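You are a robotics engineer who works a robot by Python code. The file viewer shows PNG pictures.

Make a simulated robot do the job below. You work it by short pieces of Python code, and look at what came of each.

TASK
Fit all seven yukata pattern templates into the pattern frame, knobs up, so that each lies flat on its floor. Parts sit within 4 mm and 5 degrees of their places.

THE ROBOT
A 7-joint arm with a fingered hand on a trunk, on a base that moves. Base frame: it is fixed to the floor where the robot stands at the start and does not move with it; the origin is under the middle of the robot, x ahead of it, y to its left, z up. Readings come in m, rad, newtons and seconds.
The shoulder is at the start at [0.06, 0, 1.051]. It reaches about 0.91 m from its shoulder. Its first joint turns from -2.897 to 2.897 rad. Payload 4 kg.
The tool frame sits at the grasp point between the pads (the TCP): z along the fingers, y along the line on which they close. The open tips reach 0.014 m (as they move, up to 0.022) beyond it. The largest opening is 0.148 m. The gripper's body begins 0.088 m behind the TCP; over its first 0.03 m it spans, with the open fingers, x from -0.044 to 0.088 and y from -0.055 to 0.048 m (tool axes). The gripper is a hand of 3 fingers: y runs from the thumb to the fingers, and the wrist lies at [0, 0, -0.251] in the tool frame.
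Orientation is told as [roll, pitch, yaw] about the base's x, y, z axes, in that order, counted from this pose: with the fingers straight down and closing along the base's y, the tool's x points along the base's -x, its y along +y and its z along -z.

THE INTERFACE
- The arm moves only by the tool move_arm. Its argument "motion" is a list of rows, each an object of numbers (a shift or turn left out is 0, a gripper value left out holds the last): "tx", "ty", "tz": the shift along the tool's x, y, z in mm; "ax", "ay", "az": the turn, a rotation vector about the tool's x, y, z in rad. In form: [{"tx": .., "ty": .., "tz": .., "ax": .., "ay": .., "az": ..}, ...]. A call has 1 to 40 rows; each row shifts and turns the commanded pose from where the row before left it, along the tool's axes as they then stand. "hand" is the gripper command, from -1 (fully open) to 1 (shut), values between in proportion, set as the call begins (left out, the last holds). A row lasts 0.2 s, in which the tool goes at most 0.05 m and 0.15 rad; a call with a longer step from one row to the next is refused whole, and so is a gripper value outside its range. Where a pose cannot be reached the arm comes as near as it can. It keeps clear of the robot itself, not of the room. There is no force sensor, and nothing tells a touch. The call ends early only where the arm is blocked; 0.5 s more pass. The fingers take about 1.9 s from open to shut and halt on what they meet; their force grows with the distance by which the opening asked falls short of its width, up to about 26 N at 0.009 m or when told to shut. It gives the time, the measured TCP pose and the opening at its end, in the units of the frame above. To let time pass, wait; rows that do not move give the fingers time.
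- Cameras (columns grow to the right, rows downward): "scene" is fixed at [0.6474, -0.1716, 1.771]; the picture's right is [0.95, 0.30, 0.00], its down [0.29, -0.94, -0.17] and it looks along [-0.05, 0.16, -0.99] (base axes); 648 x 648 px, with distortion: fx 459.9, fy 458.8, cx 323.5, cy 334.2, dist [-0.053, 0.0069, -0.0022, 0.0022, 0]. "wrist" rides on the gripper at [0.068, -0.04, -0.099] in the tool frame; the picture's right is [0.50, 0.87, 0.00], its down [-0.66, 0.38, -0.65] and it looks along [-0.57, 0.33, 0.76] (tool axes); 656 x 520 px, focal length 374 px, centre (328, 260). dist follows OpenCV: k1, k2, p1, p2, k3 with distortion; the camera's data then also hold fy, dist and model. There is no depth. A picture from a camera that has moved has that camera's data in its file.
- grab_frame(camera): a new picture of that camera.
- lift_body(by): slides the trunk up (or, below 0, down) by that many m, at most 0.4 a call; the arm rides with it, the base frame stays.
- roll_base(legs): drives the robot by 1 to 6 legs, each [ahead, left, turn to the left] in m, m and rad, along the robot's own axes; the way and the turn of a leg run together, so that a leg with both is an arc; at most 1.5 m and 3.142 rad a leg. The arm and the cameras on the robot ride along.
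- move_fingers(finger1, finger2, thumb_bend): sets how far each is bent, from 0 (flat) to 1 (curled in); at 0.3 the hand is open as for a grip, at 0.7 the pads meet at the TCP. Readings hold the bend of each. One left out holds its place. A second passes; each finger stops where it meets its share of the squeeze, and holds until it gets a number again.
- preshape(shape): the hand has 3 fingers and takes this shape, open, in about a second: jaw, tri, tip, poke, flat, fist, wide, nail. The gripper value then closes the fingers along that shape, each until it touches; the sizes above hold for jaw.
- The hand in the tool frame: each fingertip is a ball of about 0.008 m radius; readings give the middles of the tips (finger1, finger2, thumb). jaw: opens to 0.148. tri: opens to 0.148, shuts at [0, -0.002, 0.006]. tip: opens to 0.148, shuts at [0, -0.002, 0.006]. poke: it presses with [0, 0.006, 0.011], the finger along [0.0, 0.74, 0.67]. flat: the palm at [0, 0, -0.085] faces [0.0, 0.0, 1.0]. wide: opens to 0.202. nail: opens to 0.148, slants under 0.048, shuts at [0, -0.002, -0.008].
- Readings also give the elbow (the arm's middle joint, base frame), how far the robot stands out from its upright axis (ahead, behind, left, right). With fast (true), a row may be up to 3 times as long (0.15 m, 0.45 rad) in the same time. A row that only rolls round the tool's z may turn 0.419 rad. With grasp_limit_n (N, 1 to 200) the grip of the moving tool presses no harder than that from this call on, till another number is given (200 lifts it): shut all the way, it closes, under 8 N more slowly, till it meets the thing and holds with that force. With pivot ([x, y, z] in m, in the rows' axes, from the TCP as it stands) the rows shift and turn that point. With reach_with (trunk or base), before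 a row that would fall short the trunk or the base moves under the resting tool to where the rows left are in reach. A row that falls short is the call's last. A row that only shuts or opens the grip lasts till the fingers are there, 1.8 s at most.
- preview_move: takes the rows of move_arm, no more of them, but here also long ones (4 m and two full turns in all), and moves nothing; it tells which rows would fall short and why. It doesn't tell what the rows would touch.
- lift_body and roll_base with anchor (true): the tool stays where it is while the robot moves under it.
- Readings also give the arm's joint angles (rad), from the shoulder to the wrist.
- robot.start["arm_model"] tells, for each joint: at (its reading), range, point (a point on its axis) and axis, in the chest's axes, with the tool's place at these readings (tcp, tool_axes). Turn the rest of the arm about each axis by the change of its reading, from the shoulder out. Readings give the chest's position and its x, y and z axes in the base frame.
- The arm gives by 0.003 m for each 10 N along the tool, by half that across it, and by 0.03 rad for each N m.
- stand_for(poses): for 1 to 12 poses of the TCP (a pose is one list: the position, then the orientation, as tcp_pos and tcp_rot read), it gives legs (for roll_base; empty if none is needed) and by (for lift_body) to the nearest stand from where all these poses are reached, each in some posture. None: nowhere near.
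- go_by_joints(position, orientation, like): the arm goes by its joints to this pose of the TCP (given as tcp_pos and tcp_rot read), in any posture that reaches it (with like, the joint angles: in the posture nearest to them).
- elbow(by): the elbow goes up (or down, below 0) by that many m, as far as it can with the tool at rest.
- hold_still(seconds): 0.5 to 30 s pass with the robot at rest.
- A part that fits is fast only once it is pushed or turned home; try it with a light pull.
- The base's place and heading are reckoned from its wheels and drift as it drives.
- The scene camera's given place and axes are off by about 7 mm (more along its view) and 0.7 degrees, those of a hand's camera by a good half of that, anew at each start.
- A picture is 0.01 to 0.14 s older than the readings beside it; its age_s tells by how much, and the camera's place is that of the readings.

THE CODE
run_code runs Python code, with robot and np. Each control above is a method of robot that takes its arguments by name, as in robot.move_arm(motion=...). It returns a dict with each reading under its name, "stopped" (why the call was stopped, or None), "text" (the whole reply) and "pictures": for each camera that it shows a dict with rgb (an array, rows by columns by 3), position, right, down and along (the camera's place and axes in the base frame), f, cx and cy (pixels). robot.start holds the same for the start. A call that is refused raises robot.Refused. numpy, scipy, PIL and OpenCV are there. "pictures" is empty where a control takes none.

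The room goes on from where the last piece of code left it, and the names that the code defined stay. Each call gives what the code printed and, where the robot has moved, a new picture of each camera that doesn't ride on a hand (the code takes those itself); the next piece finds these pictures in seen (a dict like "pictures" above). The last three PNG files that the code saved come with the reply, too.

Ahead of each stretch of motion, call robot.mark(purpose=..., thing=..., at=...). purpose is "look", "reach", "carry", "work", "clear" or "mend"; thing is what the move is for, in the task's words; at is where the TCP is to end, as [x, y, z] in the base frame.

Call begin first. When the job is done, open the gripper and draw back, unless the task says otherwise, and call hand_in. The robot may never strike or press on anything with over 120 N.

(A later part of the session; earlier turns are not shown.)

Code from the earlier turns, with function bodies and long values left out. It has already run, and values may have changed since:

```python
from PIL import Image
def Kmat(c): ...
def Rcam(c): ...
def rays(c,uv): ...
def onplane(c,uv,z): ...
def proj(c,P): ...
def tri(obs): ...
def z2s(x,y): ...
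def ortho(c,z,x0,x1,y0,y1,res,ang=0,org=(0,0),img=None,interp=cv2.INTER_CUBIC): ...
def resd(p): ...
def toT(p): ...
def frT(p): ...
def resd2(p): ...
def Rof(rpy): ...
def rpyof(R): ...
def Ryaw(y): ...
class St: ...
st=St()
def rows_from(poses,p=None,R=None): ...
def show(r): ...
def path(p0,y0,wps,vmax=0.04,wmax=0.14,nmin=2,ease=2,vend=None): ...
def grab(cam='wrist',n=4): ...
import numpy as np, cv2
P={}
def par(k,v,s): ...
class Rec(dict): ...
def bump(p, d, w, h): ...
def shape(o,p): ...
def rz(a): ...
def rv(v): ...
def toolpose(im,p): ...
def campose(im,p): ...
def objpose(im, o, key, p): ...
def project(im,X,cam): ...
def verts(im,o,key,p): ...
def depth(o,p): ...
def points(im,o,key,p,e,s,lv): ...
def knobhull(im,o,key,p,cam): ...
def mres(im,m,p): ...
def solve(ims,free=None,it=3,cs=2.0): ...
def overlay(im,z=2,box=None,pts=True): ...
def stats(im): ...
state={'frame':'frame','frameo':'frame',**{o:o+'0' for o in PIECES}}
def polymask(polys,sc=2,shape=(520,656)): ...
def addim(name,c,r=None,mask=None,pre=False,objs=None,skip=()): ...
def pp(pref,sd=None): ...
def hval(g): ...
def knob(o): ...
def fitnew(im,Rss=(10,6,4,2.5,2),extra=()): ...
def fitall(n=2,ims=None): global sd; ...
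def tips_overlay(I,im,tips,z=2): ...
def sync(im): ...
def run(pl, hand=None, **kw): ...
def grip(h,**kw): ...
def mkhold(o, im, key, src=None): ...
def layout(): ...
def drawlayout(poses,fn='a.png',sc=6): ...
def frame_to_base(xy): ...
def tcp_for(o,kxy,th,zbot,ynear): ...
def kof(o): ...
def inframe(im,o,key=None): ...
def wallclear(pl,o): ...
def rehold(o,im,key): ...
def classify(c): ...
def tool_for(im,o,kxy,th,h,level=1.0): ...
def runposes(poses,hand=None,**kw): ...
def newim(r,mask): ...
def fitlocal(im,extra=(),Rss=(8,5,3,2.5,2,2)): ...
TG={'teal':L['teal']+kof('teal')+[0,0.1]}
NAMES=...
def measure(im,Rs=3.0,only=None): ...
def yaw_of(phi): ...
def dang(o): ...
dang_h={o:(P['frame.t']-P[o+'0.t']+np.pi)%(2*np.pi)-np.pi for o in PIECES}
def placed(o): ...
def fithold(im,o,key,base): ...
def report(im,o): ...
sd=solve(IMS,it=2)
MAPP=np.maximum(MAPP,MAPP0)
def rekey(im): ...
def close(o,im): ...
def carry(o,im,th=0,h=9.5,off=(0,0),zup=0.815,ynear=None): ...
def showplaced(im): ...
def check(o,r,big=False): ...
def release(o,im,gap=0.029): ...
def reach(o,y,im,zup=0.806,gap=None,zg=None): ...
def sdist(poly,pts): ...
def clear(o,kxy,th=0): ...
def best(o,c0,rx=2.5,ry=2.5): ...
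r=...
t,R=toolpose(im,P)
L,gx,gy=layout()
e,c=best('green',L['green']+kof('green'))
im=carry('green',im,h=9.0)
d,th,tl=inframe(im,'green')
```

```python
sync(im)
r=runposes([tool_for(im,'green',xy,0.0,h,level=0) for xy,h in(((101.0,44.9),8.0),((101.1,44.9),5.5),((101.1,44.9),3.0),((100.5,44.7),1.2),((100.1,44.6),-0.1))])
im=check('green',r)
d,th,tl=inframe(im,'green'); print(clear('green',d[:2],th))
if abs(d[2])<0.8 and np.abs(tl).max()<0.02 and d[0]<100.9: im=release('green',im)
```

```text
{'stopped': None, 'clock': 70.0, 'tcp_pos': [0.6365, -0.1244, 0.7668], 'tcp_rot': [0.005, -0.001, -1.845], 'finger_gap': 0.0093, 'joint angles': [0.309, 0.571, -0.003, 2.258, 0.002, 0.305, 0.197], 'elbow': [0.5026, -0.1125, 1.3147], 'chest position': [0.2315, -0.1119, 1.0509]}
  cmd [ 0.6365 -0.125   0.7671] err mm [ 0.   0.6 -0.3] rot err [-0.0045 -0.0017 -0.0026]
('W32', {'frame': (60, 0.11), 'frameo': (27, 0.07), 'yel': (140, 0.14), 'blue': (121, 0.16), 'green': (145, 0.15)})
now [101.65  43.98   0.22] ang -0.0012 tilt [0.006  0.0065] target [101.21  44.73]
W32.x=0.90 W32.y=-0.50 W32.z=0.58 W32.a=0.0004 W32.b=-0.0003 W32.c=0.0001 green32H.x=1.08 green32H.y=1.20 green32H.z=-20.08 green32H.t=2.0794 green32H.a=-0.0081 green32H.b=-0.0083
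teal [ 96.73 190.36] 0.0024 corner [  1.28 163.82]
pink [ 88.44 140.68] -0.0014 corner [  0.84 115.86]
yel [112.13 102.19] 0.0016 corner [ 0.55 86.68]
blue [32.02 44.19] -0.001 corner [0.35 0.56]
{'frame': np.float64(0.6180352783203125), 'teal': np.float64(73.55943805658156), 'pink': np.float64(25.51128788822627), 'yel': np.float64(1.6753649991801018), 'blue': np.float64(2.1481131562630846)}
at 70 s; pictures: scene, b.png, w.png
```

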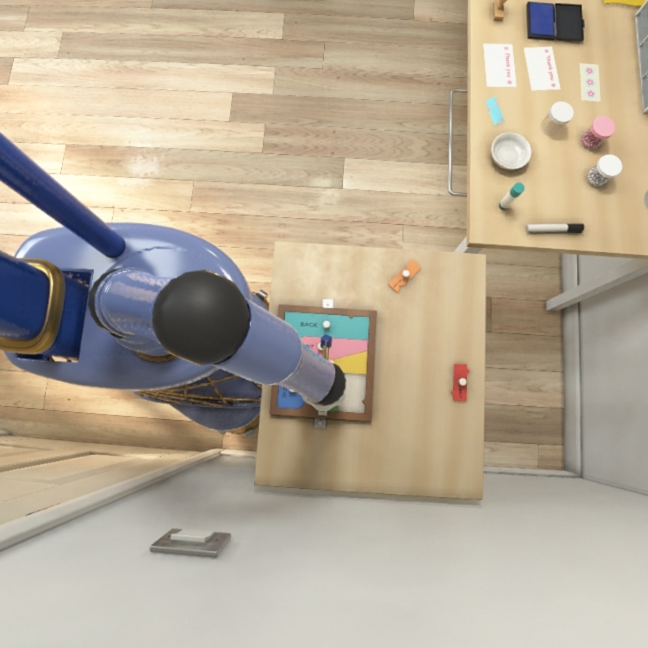

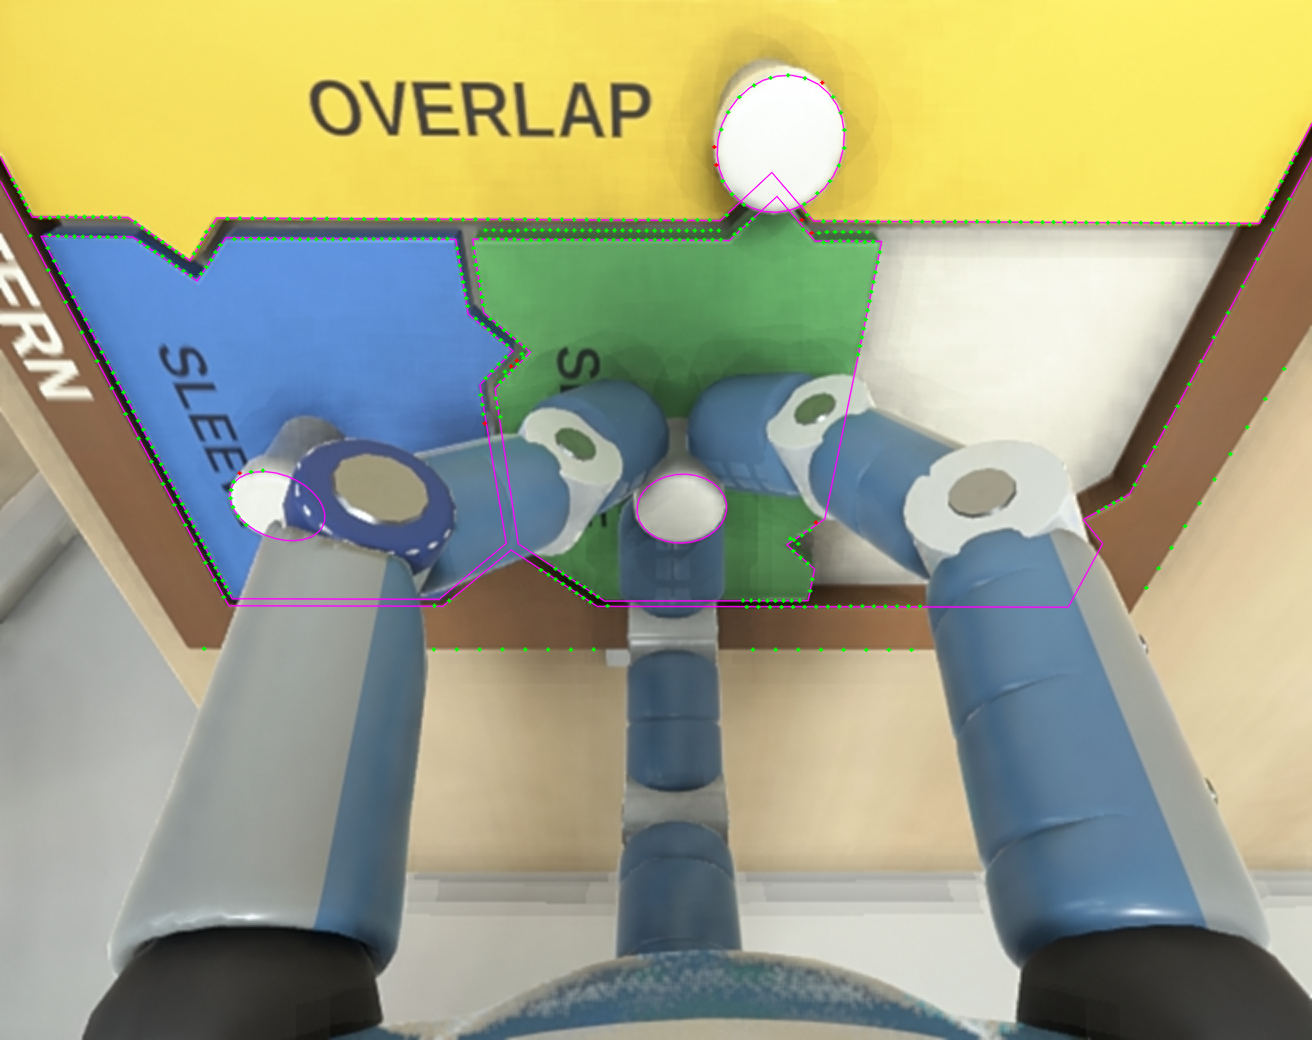

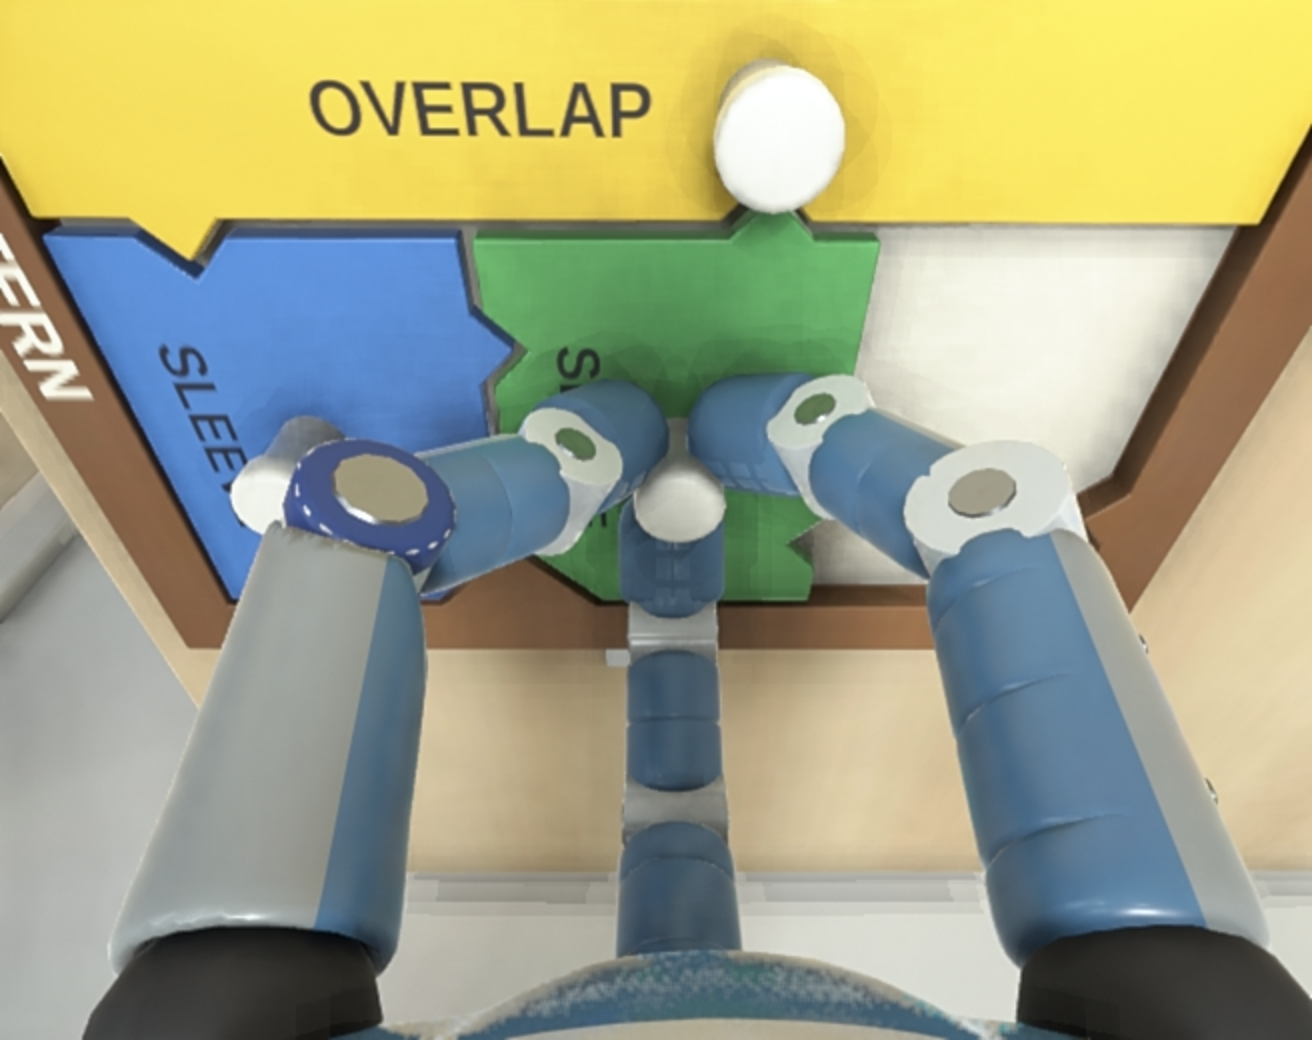

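```python
sync(im)
r=runposes([tool_for(im,'green',xy,0.0,h,level=0) for xy,h in(((100.8,44.4),0.4),((100.2,44.6),0.3))])
im=check('green',r)
d,th,tl=inframe(im,'green'); print(clear('green',d[:2],th))
if abs(d[2])<0.9 and np.abs(tl).max()<0.02 and d[0]<100.8: im=release('green',im)
```

```text
{'stopped': None, 'clock': 70.6, 'tcp_pos': [0.6364, -0.1234, 0.767], 'tcp_rot': [0.008, 0.001, -1.844], 'finger_gap': 0.0094, 'joint angles': [0.309, 0.571, -0.003, 2.262, 0.002, 0.304, 0.197], 'elbow': [0.5026, -0.1125, 1.3147], 'chest position': [0.2315, -0.1118, 1.0509]}
  cmd [ 0.6362 -0.1248  0.7677] err mm [ 0.2  1.4 -0.7] rot err [ 0.0007 -0.0022 -0.0005]
('W33', {'frame': (64, 0.09), 'frameo': (27, 0.1), 'yel': (119, 0.12), 'blue': (116, 0.15), 'green': (134, 0.24)})
now [100.41  45.03   0.47] ang -0.0026 tilt [0.0046 0.0021] target [101.21  44.73]
W33.x=0.21 W33.y=-1.14 W33.z=0.46 W33.a=-0.0001 W33.b=0.0008 W33.c=-0.0003 green33H.x=0.97 green33H.y=1.03 green33H.z=-19.76 green33H.t=2.0771 green33H.a=-0.0095 green33H.b=-0.0040
teal [ 96.73 190.36] 0.0024 corner [  1.28 163.82]
pink [ 88.44 140.68] -0.0014 corner [  0.84 115.86]
yel [112.11 102.17] 0.0021 corner [ 0.52 86.66]
blue [32.03 44.1 ] -0.0001 corner [0.36 0.46]
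{'frame': np.float64(1.479342246169861), 'teal': np.float64(72.52605662588603), 'pink': np.float64(24.48234119985563), 'yel': np.float64(1.7239277136023794), 'blue': np.float64(0.5888977126829054)}
{'stopped': None, 'clock': 72.7, 'tcp_pos': [0.6364, -0.1241, 0.7688], 'tcp_rot': [0.005, -0.002, -1.844], 'finger_gap': 0.0283, 'joint angles': [0.307, 0.564, -0.005, 2.264, 0.002, 0.309, 0.199], 'elbow': [0.5008, -0.1153, 1.3182], 'chest position': [0.2316, -0.1119, 1.0508]}
  cmd [ 0.6364 -0.1245  0.7696] err mm [ 0.   0.4 -0.8] rot err [-0.0015  0.0019 -0.0002]
[[0.0205, 0.0134, 0.0068], [-0.0218, 0.0118, 0.007], [-0.0004, -0.0236, 0.0064]]
('W34', {'frame': (46, 0.09), 'frameo': (30, 0.11), 'yel': (149, 0.14), 'blue': (81, 0.11), 'green': (95, 0.15)})
teal [ 96.77 190.34] 0.0022 corner [  1.31 163.79]
pink [ 88.47 140.65] -0.0016 corner [  0.86 115.83]
yel [112.19 101.99] 0.0016 corner [ 0.59 86.5 ]
blue [32.09 45.03] 0.0004 corner [0.41 1.41]
green [99.83 45.51] 0.0064 corner [66.25  1.95]
at 73 s; pictures: scene, w.png, b.png
```

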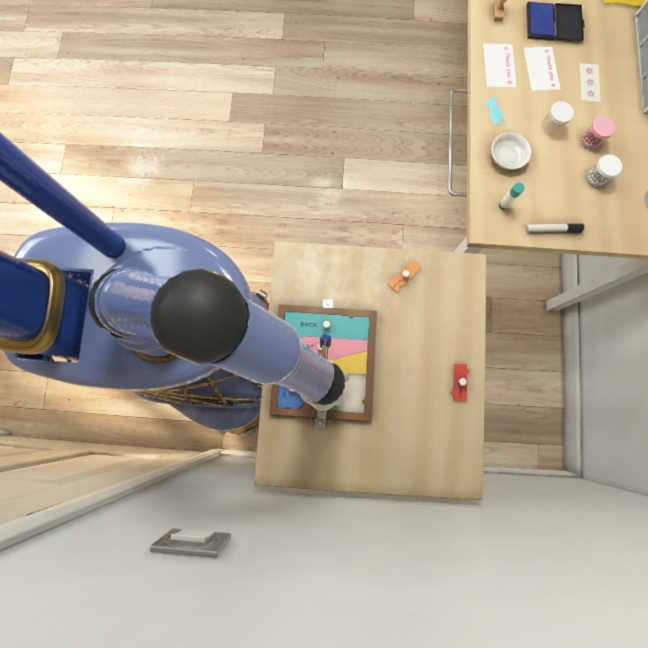

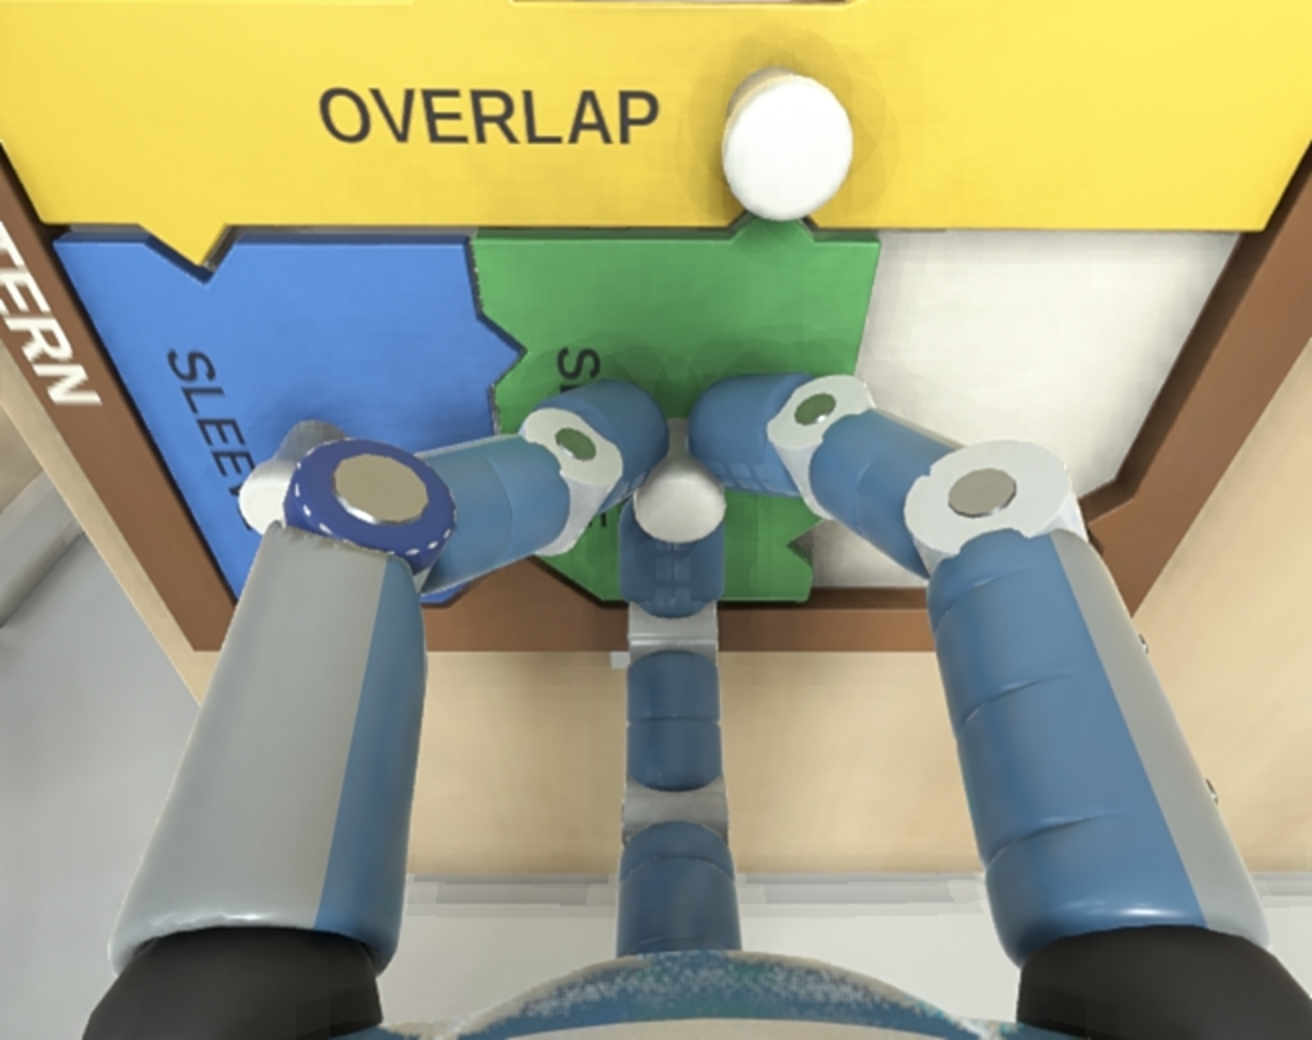

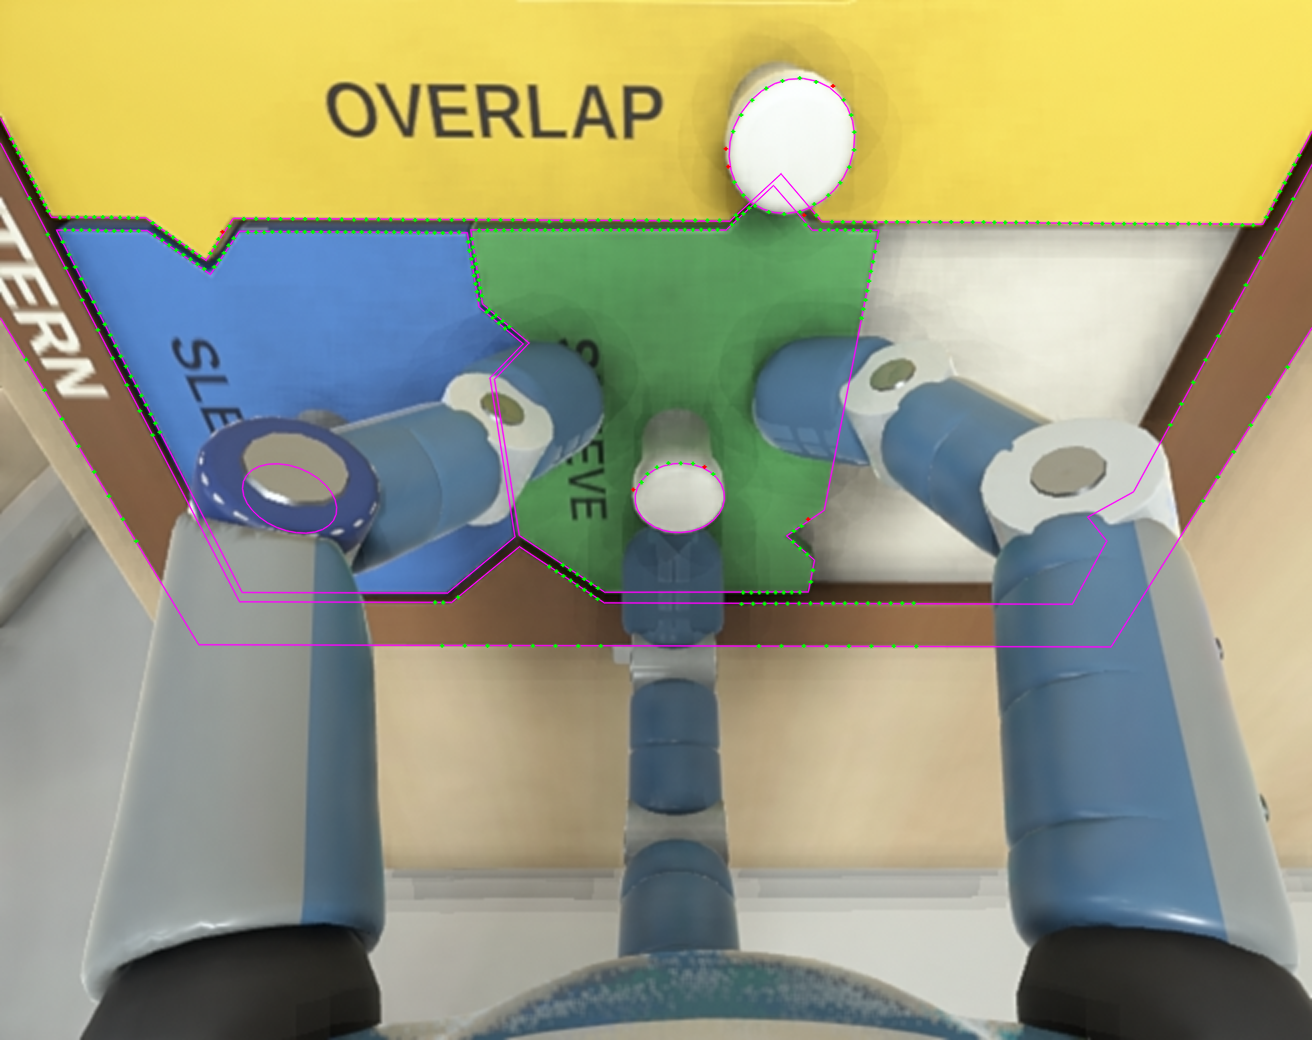

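```python
im=reach('red',yaw_of(-90)-dang_h['red'],im)
t,R=toolpose(im,P)
if np.linalg.norm((knob('red')*1000-t)[:2])<4 and st.last['stopped'] is None: im=close('red',im)
```

```text
17 every row is in reach
{'stopped': None, 'clock': 76.5, 'tcp_pos': [0.9233, -0.0148, 0.7606], 'tcp_rot': [0.005, -0.002, -1.846], 'finger_gap': 0.0298, 'joint angles': [0.11, 1.258, 0.007, 0.766, -0.012, 1.114, 0.41], 'elbow': [0.6196, -0.0545, 1.1203], 'chest position': [0.2316, -0.1118, 1.0505]}
  cmd [ 0.9245 -0.0176  0.7605] -1.847 err mm [-1.2  2.8  0.1] rot err [-0.0033 -0.0043  0.001 ]
('W35', {'red': (88, 0.16)})
knob-tcp [ 0.14 -1.98 -2.45]
red.W=29.15(0.087) red.H=83.33(0.23) red.a=67.55(0.24) red.b=17.46(0.19) red.kx=15.01(0.13) red.ky=41.80(0.18) red0.x=924.17(0.27) red0.y=-17.55(0.24) red0.t=0.2468(0.0017) W35.x=0.66(0.28) W35.y=-0.55(0.34) W35.z=0.28(0.36) W35.a=-0.0004(0.0012) W35.b=0.0002(0.0012) W35.c=0.0002(0.0011)
{'stopped': None, 'clock': 78.2, 'tcp_pos': [0.9244, -0.0183, 0.7604], 'tcp_rot': [0.004, -0.001, -1.843], 'finger_gap': 0.0163, 'joint angles': [0.113, 1.255, 0.007, 0.775, -0.012, 1.108, 0.405], 'elbow': [0.6164, -0.0578, 1.1186], 'chest position': [0.2317, -0.1118, 1.0505]}
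  cmd [ 0.9242 -0.0175  0.7605] err mm [ 0.2 -0.8 -0.1] rot err [ 0.0018 -0.0002  0.0012]
('W36', {'red': (15, 0.09)})
red.W=29.15(0.085) red.H=83.33(0.23) red.a=67.54(0.24) red.b=17.46(0.19) red.kx=15.04(0.13) red.ky=41.79(0.18) W36.x=0.00(0.6) W36.y=0.00(0.6) W36.z=0.00(0.6) W36.a=-0.0000(0.0012) W36.b=-0.0000(0.0012) W36.c=0.0000(0.0012) red36H.x=1.46(0.86) red36H.y=-2.01(0.58) red36H.z=-21.29(0.79) red36H.t=2.1246(0.0095) red36H.a=-0.0020(0.029) red36H.b=-0.0033(0.029)
lifted by 0.1365962237344096 tilt [-0.00141662  0.00483303]
at 78 s; pictures: scene, a.png, b.png
```

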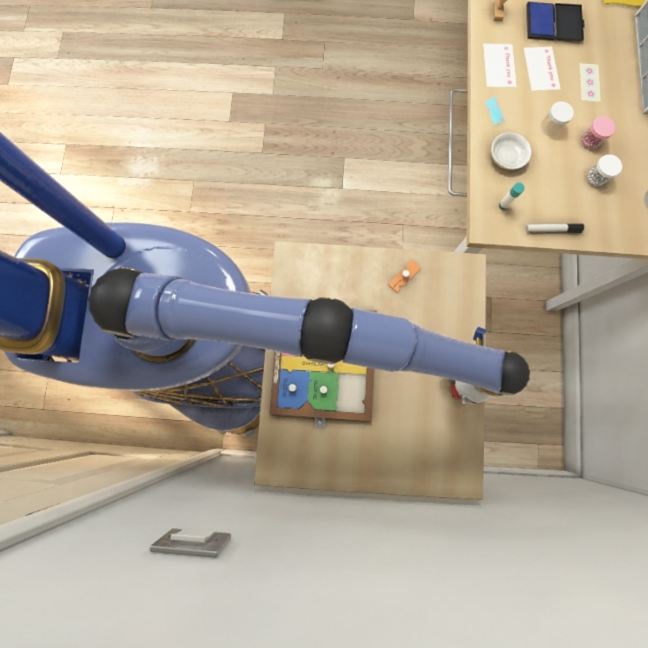

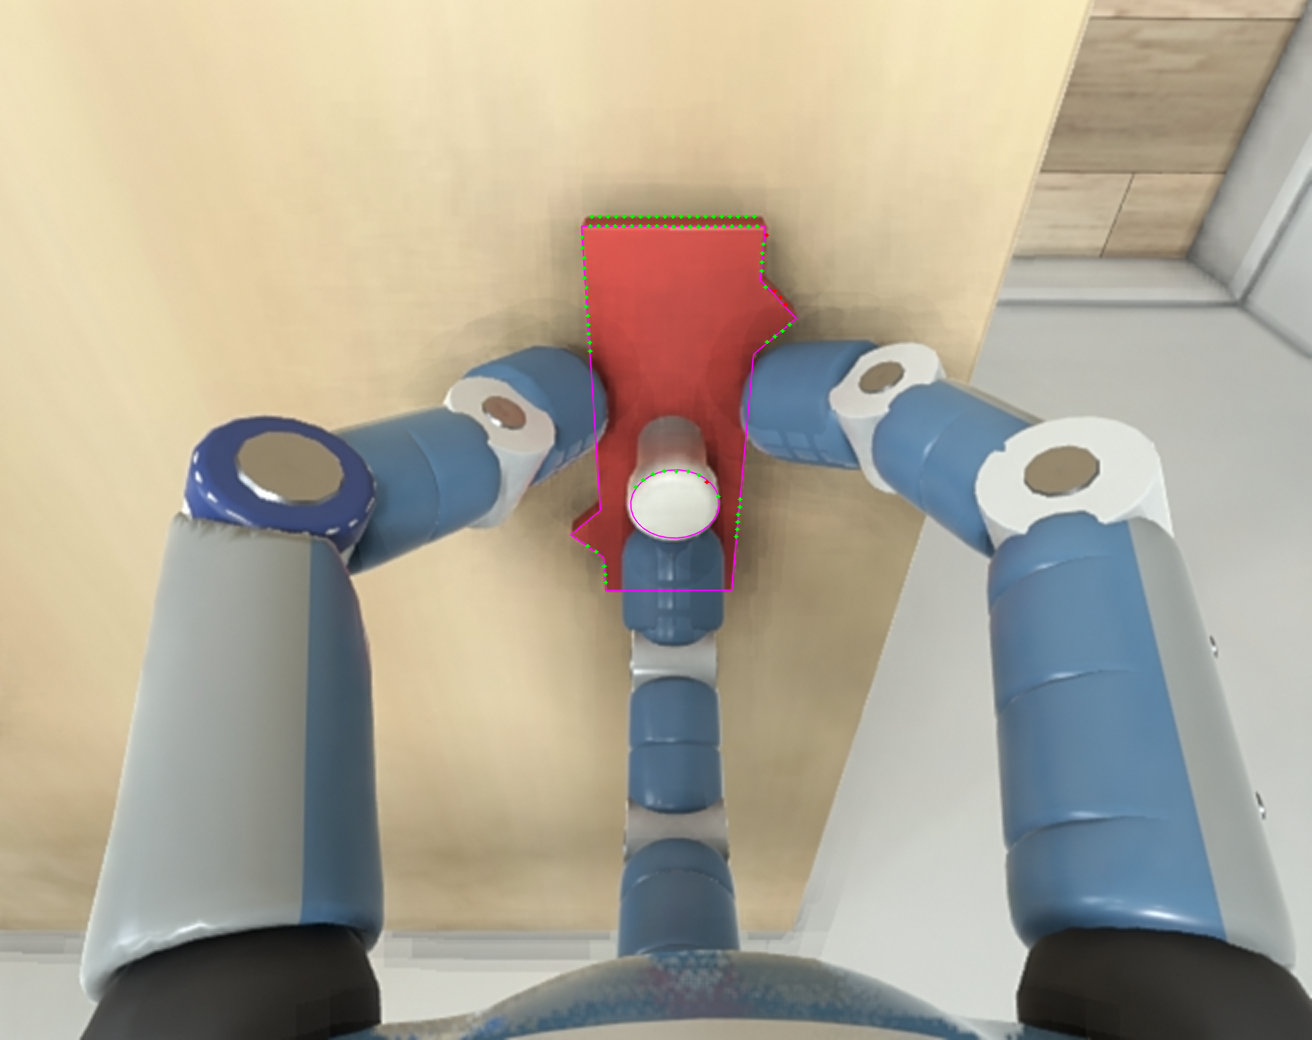

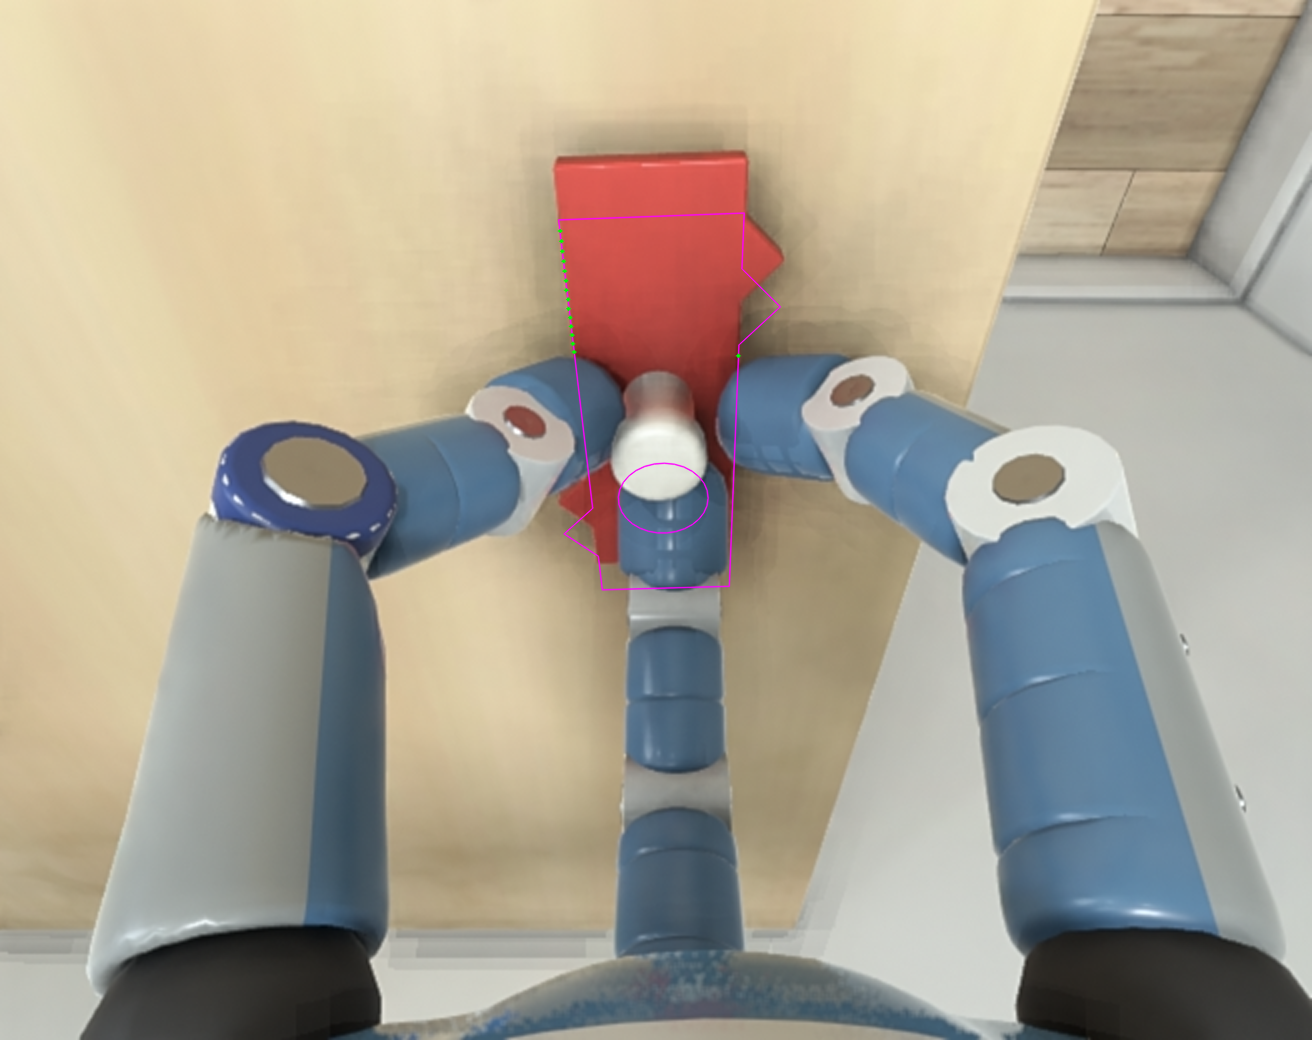

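```python
print(st.last['text'])
Wc=grab(); print(np.abs(Wc['img']-im['img']).mean())
Image.fromarray(Wc['rgb'][50:330,200:470]).resize((1350,1400),Image.BICUBIC).save('a.png')
```

```text
clock: 78.2
tcp_pos: [0.9244, -0.0183, 0.7604]
tcp_rot: [0.004, -0.001, -1.843]
finger_gap: 0.0163
shape: jaw
bend: [0.67, 0.72, 0.64]
fingertips: [[0.0121, 0.0071, 0.0042], [-0.0045, 0.0017, 0.004], [0.0003, -0.0173, 0.0049]]
joint angles: [0.113, 1.255, 0.007, 0.775, -0.012, 1.108, 0.405]
elbow: [0.6164, -0.0578, 1.1186]
joints allow a turn about the tool's z of: [2.793, -3.665]
trunk travel left (down, up): [-0.486, 0.104]
robot x, y, heading: [0.2325, -0.1117, 0.239]
stands out: [0.75, 0.3, 0.327, 0.318]
chest position: [0.2317, -0.1118, 1.0505]
chest axes: [[0.9718, 0.2359, -0.0002], [-0.2359, 0.9718, -0.0001], [0.0002, 0.0001, 1.0]]
0.49474207
at 78 s; pictures: a.png
```

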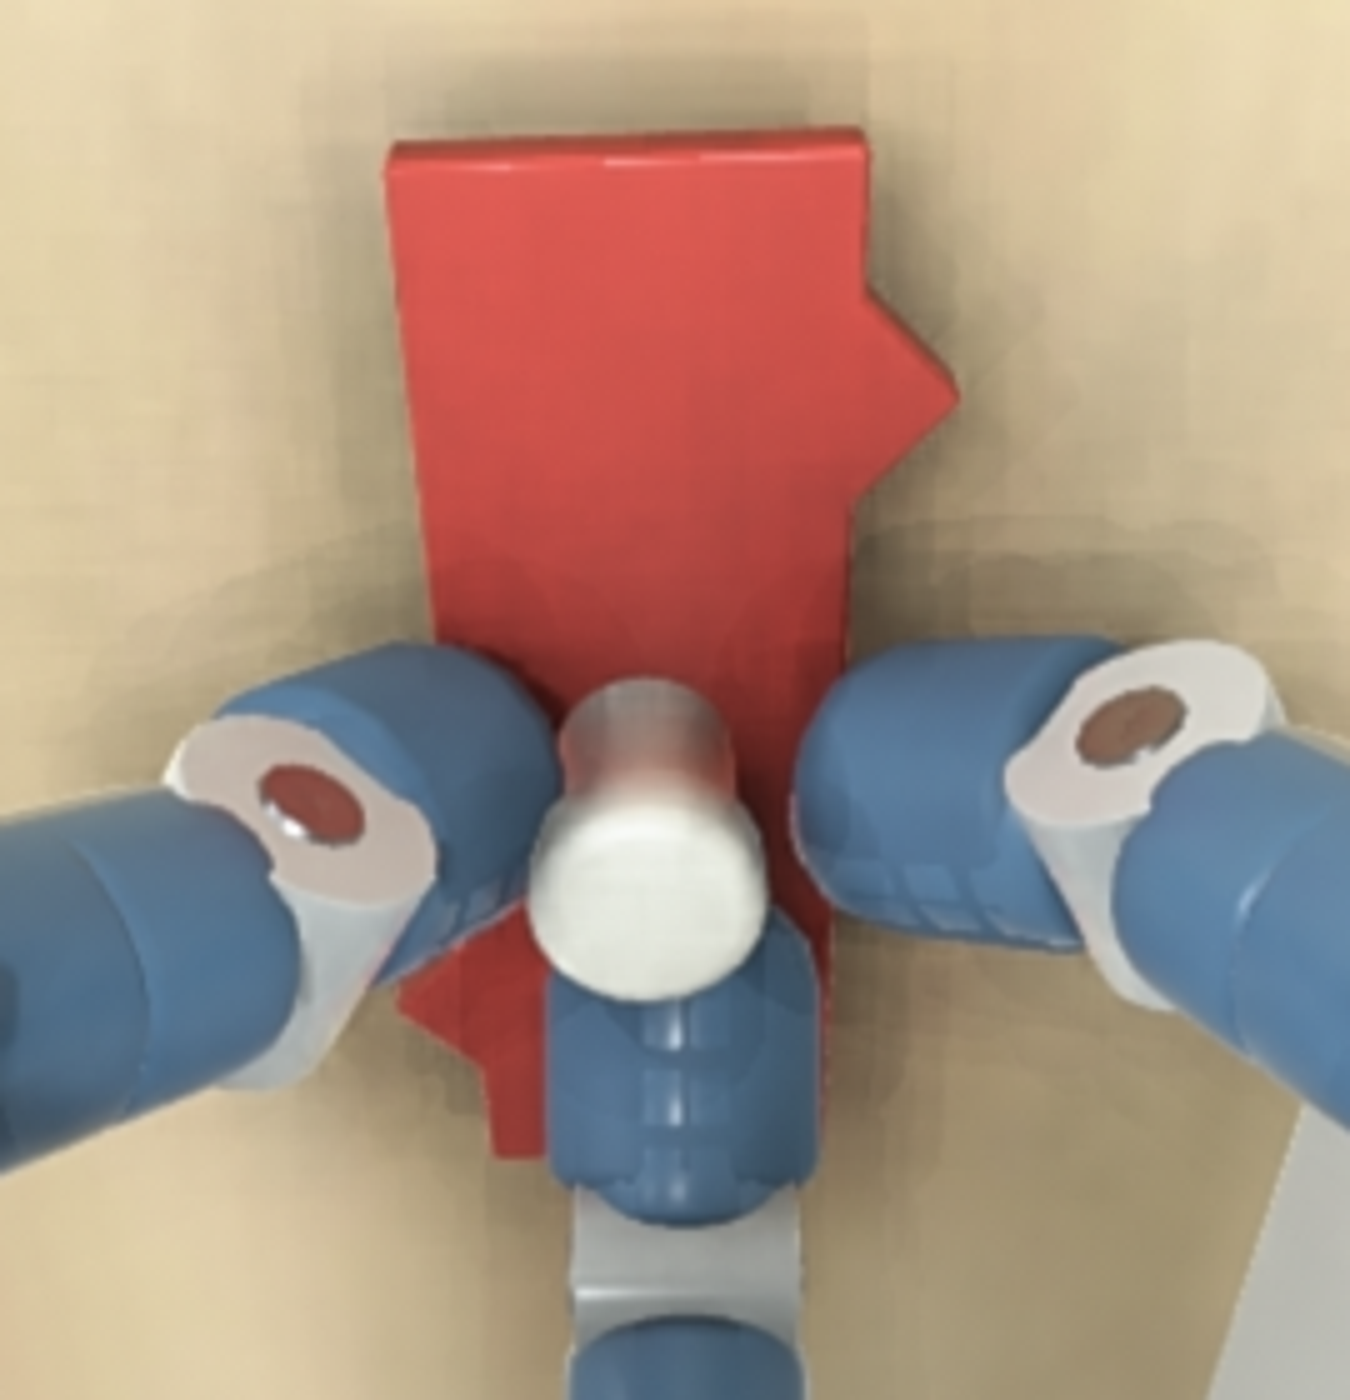

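```python
key=state['red']; base=dict(x=-7.5,y=-7,z=-21.3,t=P[key+'.t'],a=0,b=0)
# knob head seen at pixel (329.5,229)
cam=campose(im,P); t,R=toolpose(im,P)
d_=cam[1]@np.array([(329.7-328)/374.1,(229.5-260)/374.1,1]); X=cam[0]+d_*(P['zt']+P['pt']+P['kh']-cam[0][2])/d_[2]
q=(R@np.diag([-1.,1,-1])).T@(X-t); print(X,q); base['x'],base['y']=q[:2]
fithold(im,'red',key,base); fitall(1,[im]); print(stats(im)); pp([key,'zt','pt','kh','wc'],sd)
po,Ro=objpose(im,'red',key,P); print(po,po[2]-P['zt']-P['pt'],Ro[:2,2])
Image.fromarray(overlay(im,4,(200,50,470,330))).save('a.png')
```

```text
[919.47388686 -11.11916493 758.31594075] [-5.62613535 -6.57858741 -2.07800026]
('W36', {'red': (94, 0.15)})
wc.x=0.77(0.12) wc.y=-4.10(0.12) wc.z=0.42(0.25) wc.a=-0.0001(0.00033) wc.b=0.0009(0.00037) wc.c=0.0048(0.00071) zt=734.79(0.26) pt=4.20(0.018) kh=19.33(0.058) red36H.x=-5.54(0.23) red36H.y=-6.49(0.19) red36H.z=-20.93(0.4) red36H.t=2.1171(0.0023) red36H.a=-0.0170(0.012) red36H.b=0.0035(0.007)
[919.61941474 -11.26993368 739.46151323] 0.4779805845988401 [ 0.01124997 -0.00583716]
at 78 s; pictures: a.png
```

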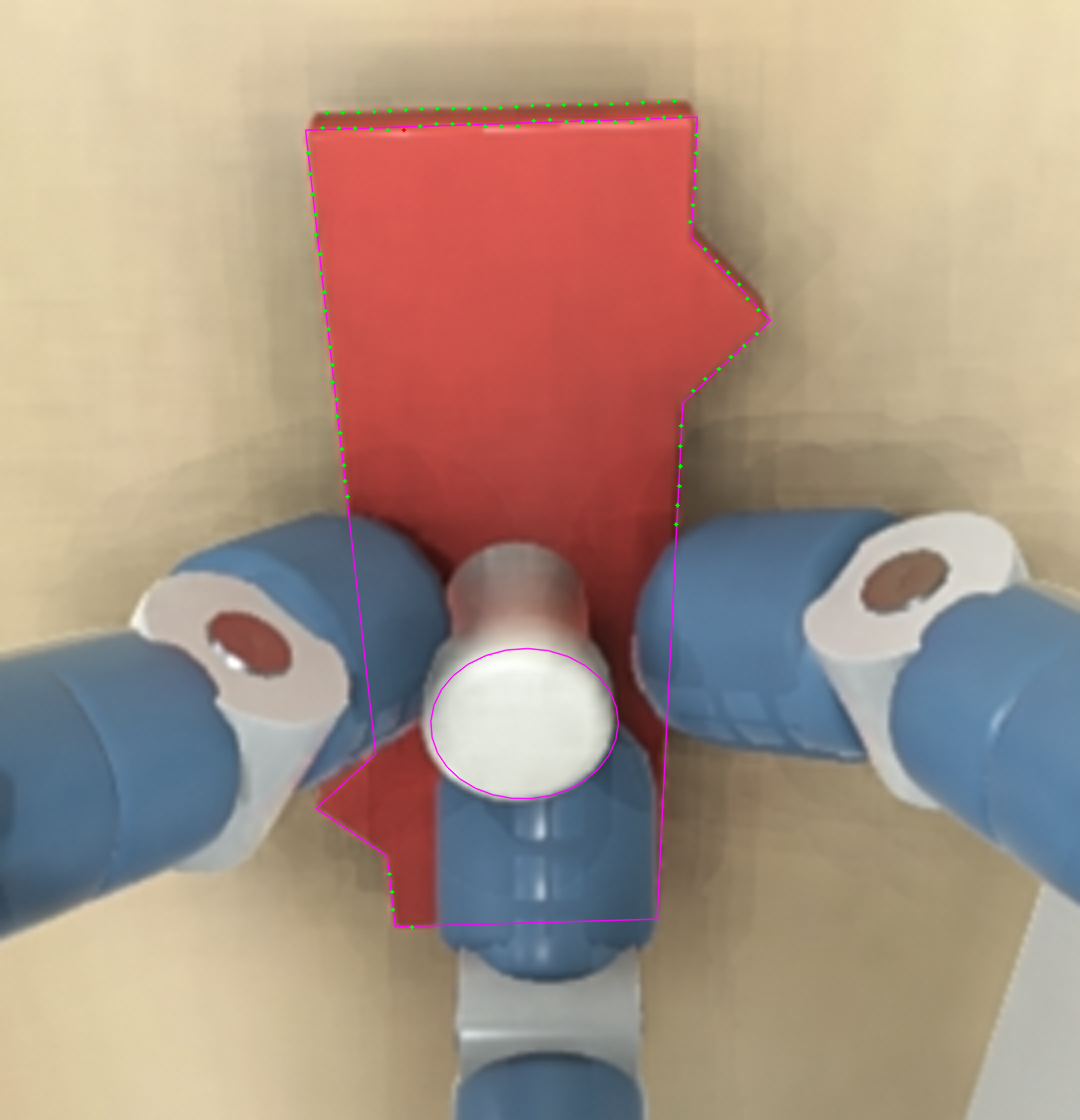

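```python
sync(im)
par('red1.x',po[0],3);par('red1.y',po[1],3);par('red1.t',np.arctan2(Ro[1,0],Ro[0,0]),.1); state['red']='red1'
ZG=(P['zt']+P['pt']+20.4)/1000
g=knob('red'); g[2]=ZG; p0=st.p.copy()
robot.mark(purpose='mend',thing=NAMES['red'],at=[float(x) for x in g])
r=runposes([(p0,st.R),(p0,st.R),(p0*.7+g*.3,st.R),(p0*.3+g*.7,st.R),(g,st.R)],hand=hval(0.029))
im=newim(r,MAPP); fitnew(im,(10,6,4,2.5,2),['red1']); fitall(1,[im]); print(stats(im),r['fingertips'])
t,R=toolpose(im,P); print('knob-tcp',np.round(knob('red')*1000-t,2))
Image.fromarray(overlay(im,2)).save('a.png')
```

```text
{'stopped': None, 'clock': 80.3, 'tcp_pos': [0.9194, -0.0114, 0.7589], 'tcp_rot': [0.008, -0.001, -1.845], 'finger_gap': 0.0301, 'joint angles': [0.101, 1.241, 0.007, 0.806, -0.012, 1.091, 0.419], 'elbow': [0.6164, -0.0518, 1.1267], 'chest position': [0.2315, -0.1119, 1.0505]}
  cmd [ 0.9196 -0.0113  0.7594] err mm [-0.2 -0.1 -0.5] rot err [-0.001  -0.0032 -0.0013]
('W37', {'red': (10, 0.39)}) [[0.0188, 0.0116, 0.0066], [-0.0192, 0.0123, 0.0052], [0.0002, -0.0229, 0.006]]
knob-tcp [ 1.28  0.45 -0.68]
at 80 s; pictures: scene, a.png
```

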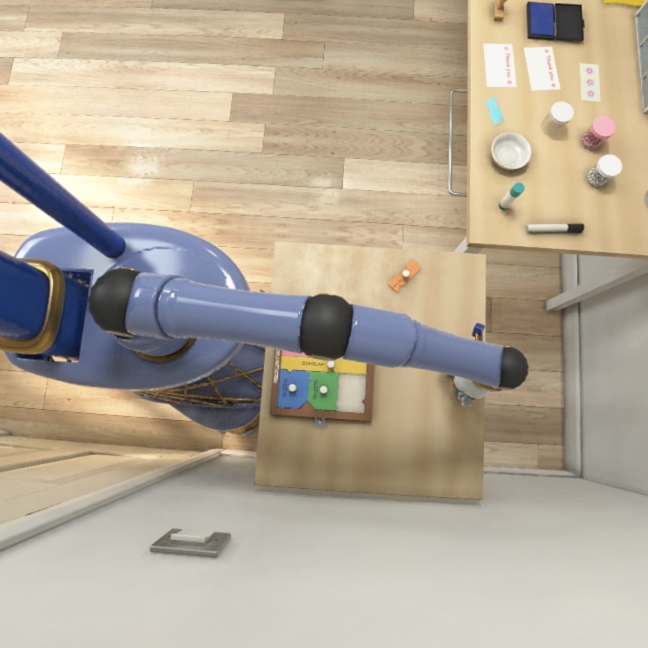

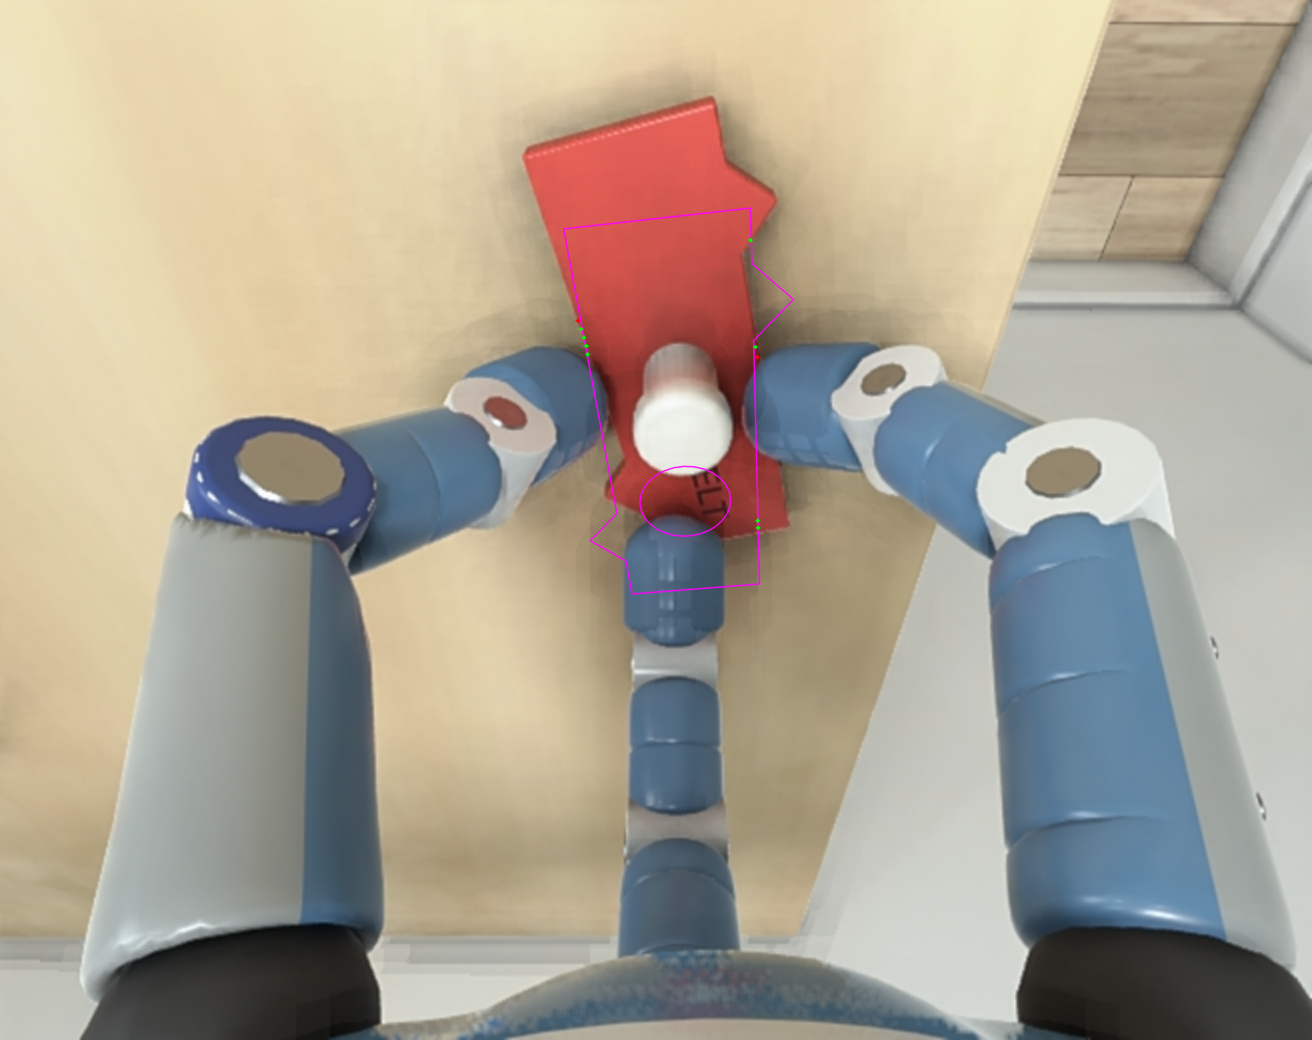

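```python
cam=campose(im,P); t,R=toolpose(im,P)
d_=cam[1]@np.array([(341-328)/374.1,(218.5-260)/374.1,1]); X=cam[0]+d_*(P['zt']+P['pt']+P['kh']-cam[0][2])/d_[2]
for k in 'xyzabc': P[im['id']+'.'+k]=0
par('red1.x',X[0],3);par('red1.y',X[1],3);par('red1.t',P['frame.t']+np.radians(14),.1)
for Rs in (10,6,4):
    measure(im,Rs); solve([im],free=lambda k:k.startswith('red1.'),it=2)
fitnew(im,(3,2.5,2),['red1']); fitall(2,[im]); print(stats(im)); pp(['red','red1',im['id']],sd)
t,R=toolpose(im,P); print('knob-tcp',np.round(knob('red')*1000-t,2), np.degrees(P['red1.t']-P['frame.t']))
Image.fromarray(tips_overlay(overlay(im,2),im,st.last['fingertips'])[60:700,400:960]).resize((1120,1280),Image.BICUBIC).save('a.png')
```

```text
('W37', {'red': (121, 0.21)})
red.W=29.15(0.07) red.H=82.97(0.19) red.a=67.51(0.18) red.b=17.40(0.18) red.kx=14.87(0.11) red.ky=41.57(0.14) red1.x=917.12(0.61) red1.y=2.21(0.62) red1.t=0.4872(0.0022) W37.x=-0.01(0.59) W37.y=-0.01(0.59) W37.z=0.48(0.26) W37.a=-0.0006(0.0012) W37.b=-0.0003(0.0012) W37.c=-0.0000(0.0012)
knob-tcp [-2.37 13.5  -1.2 ] 14.360409912748127
at 80 s; pictures: a.png
```

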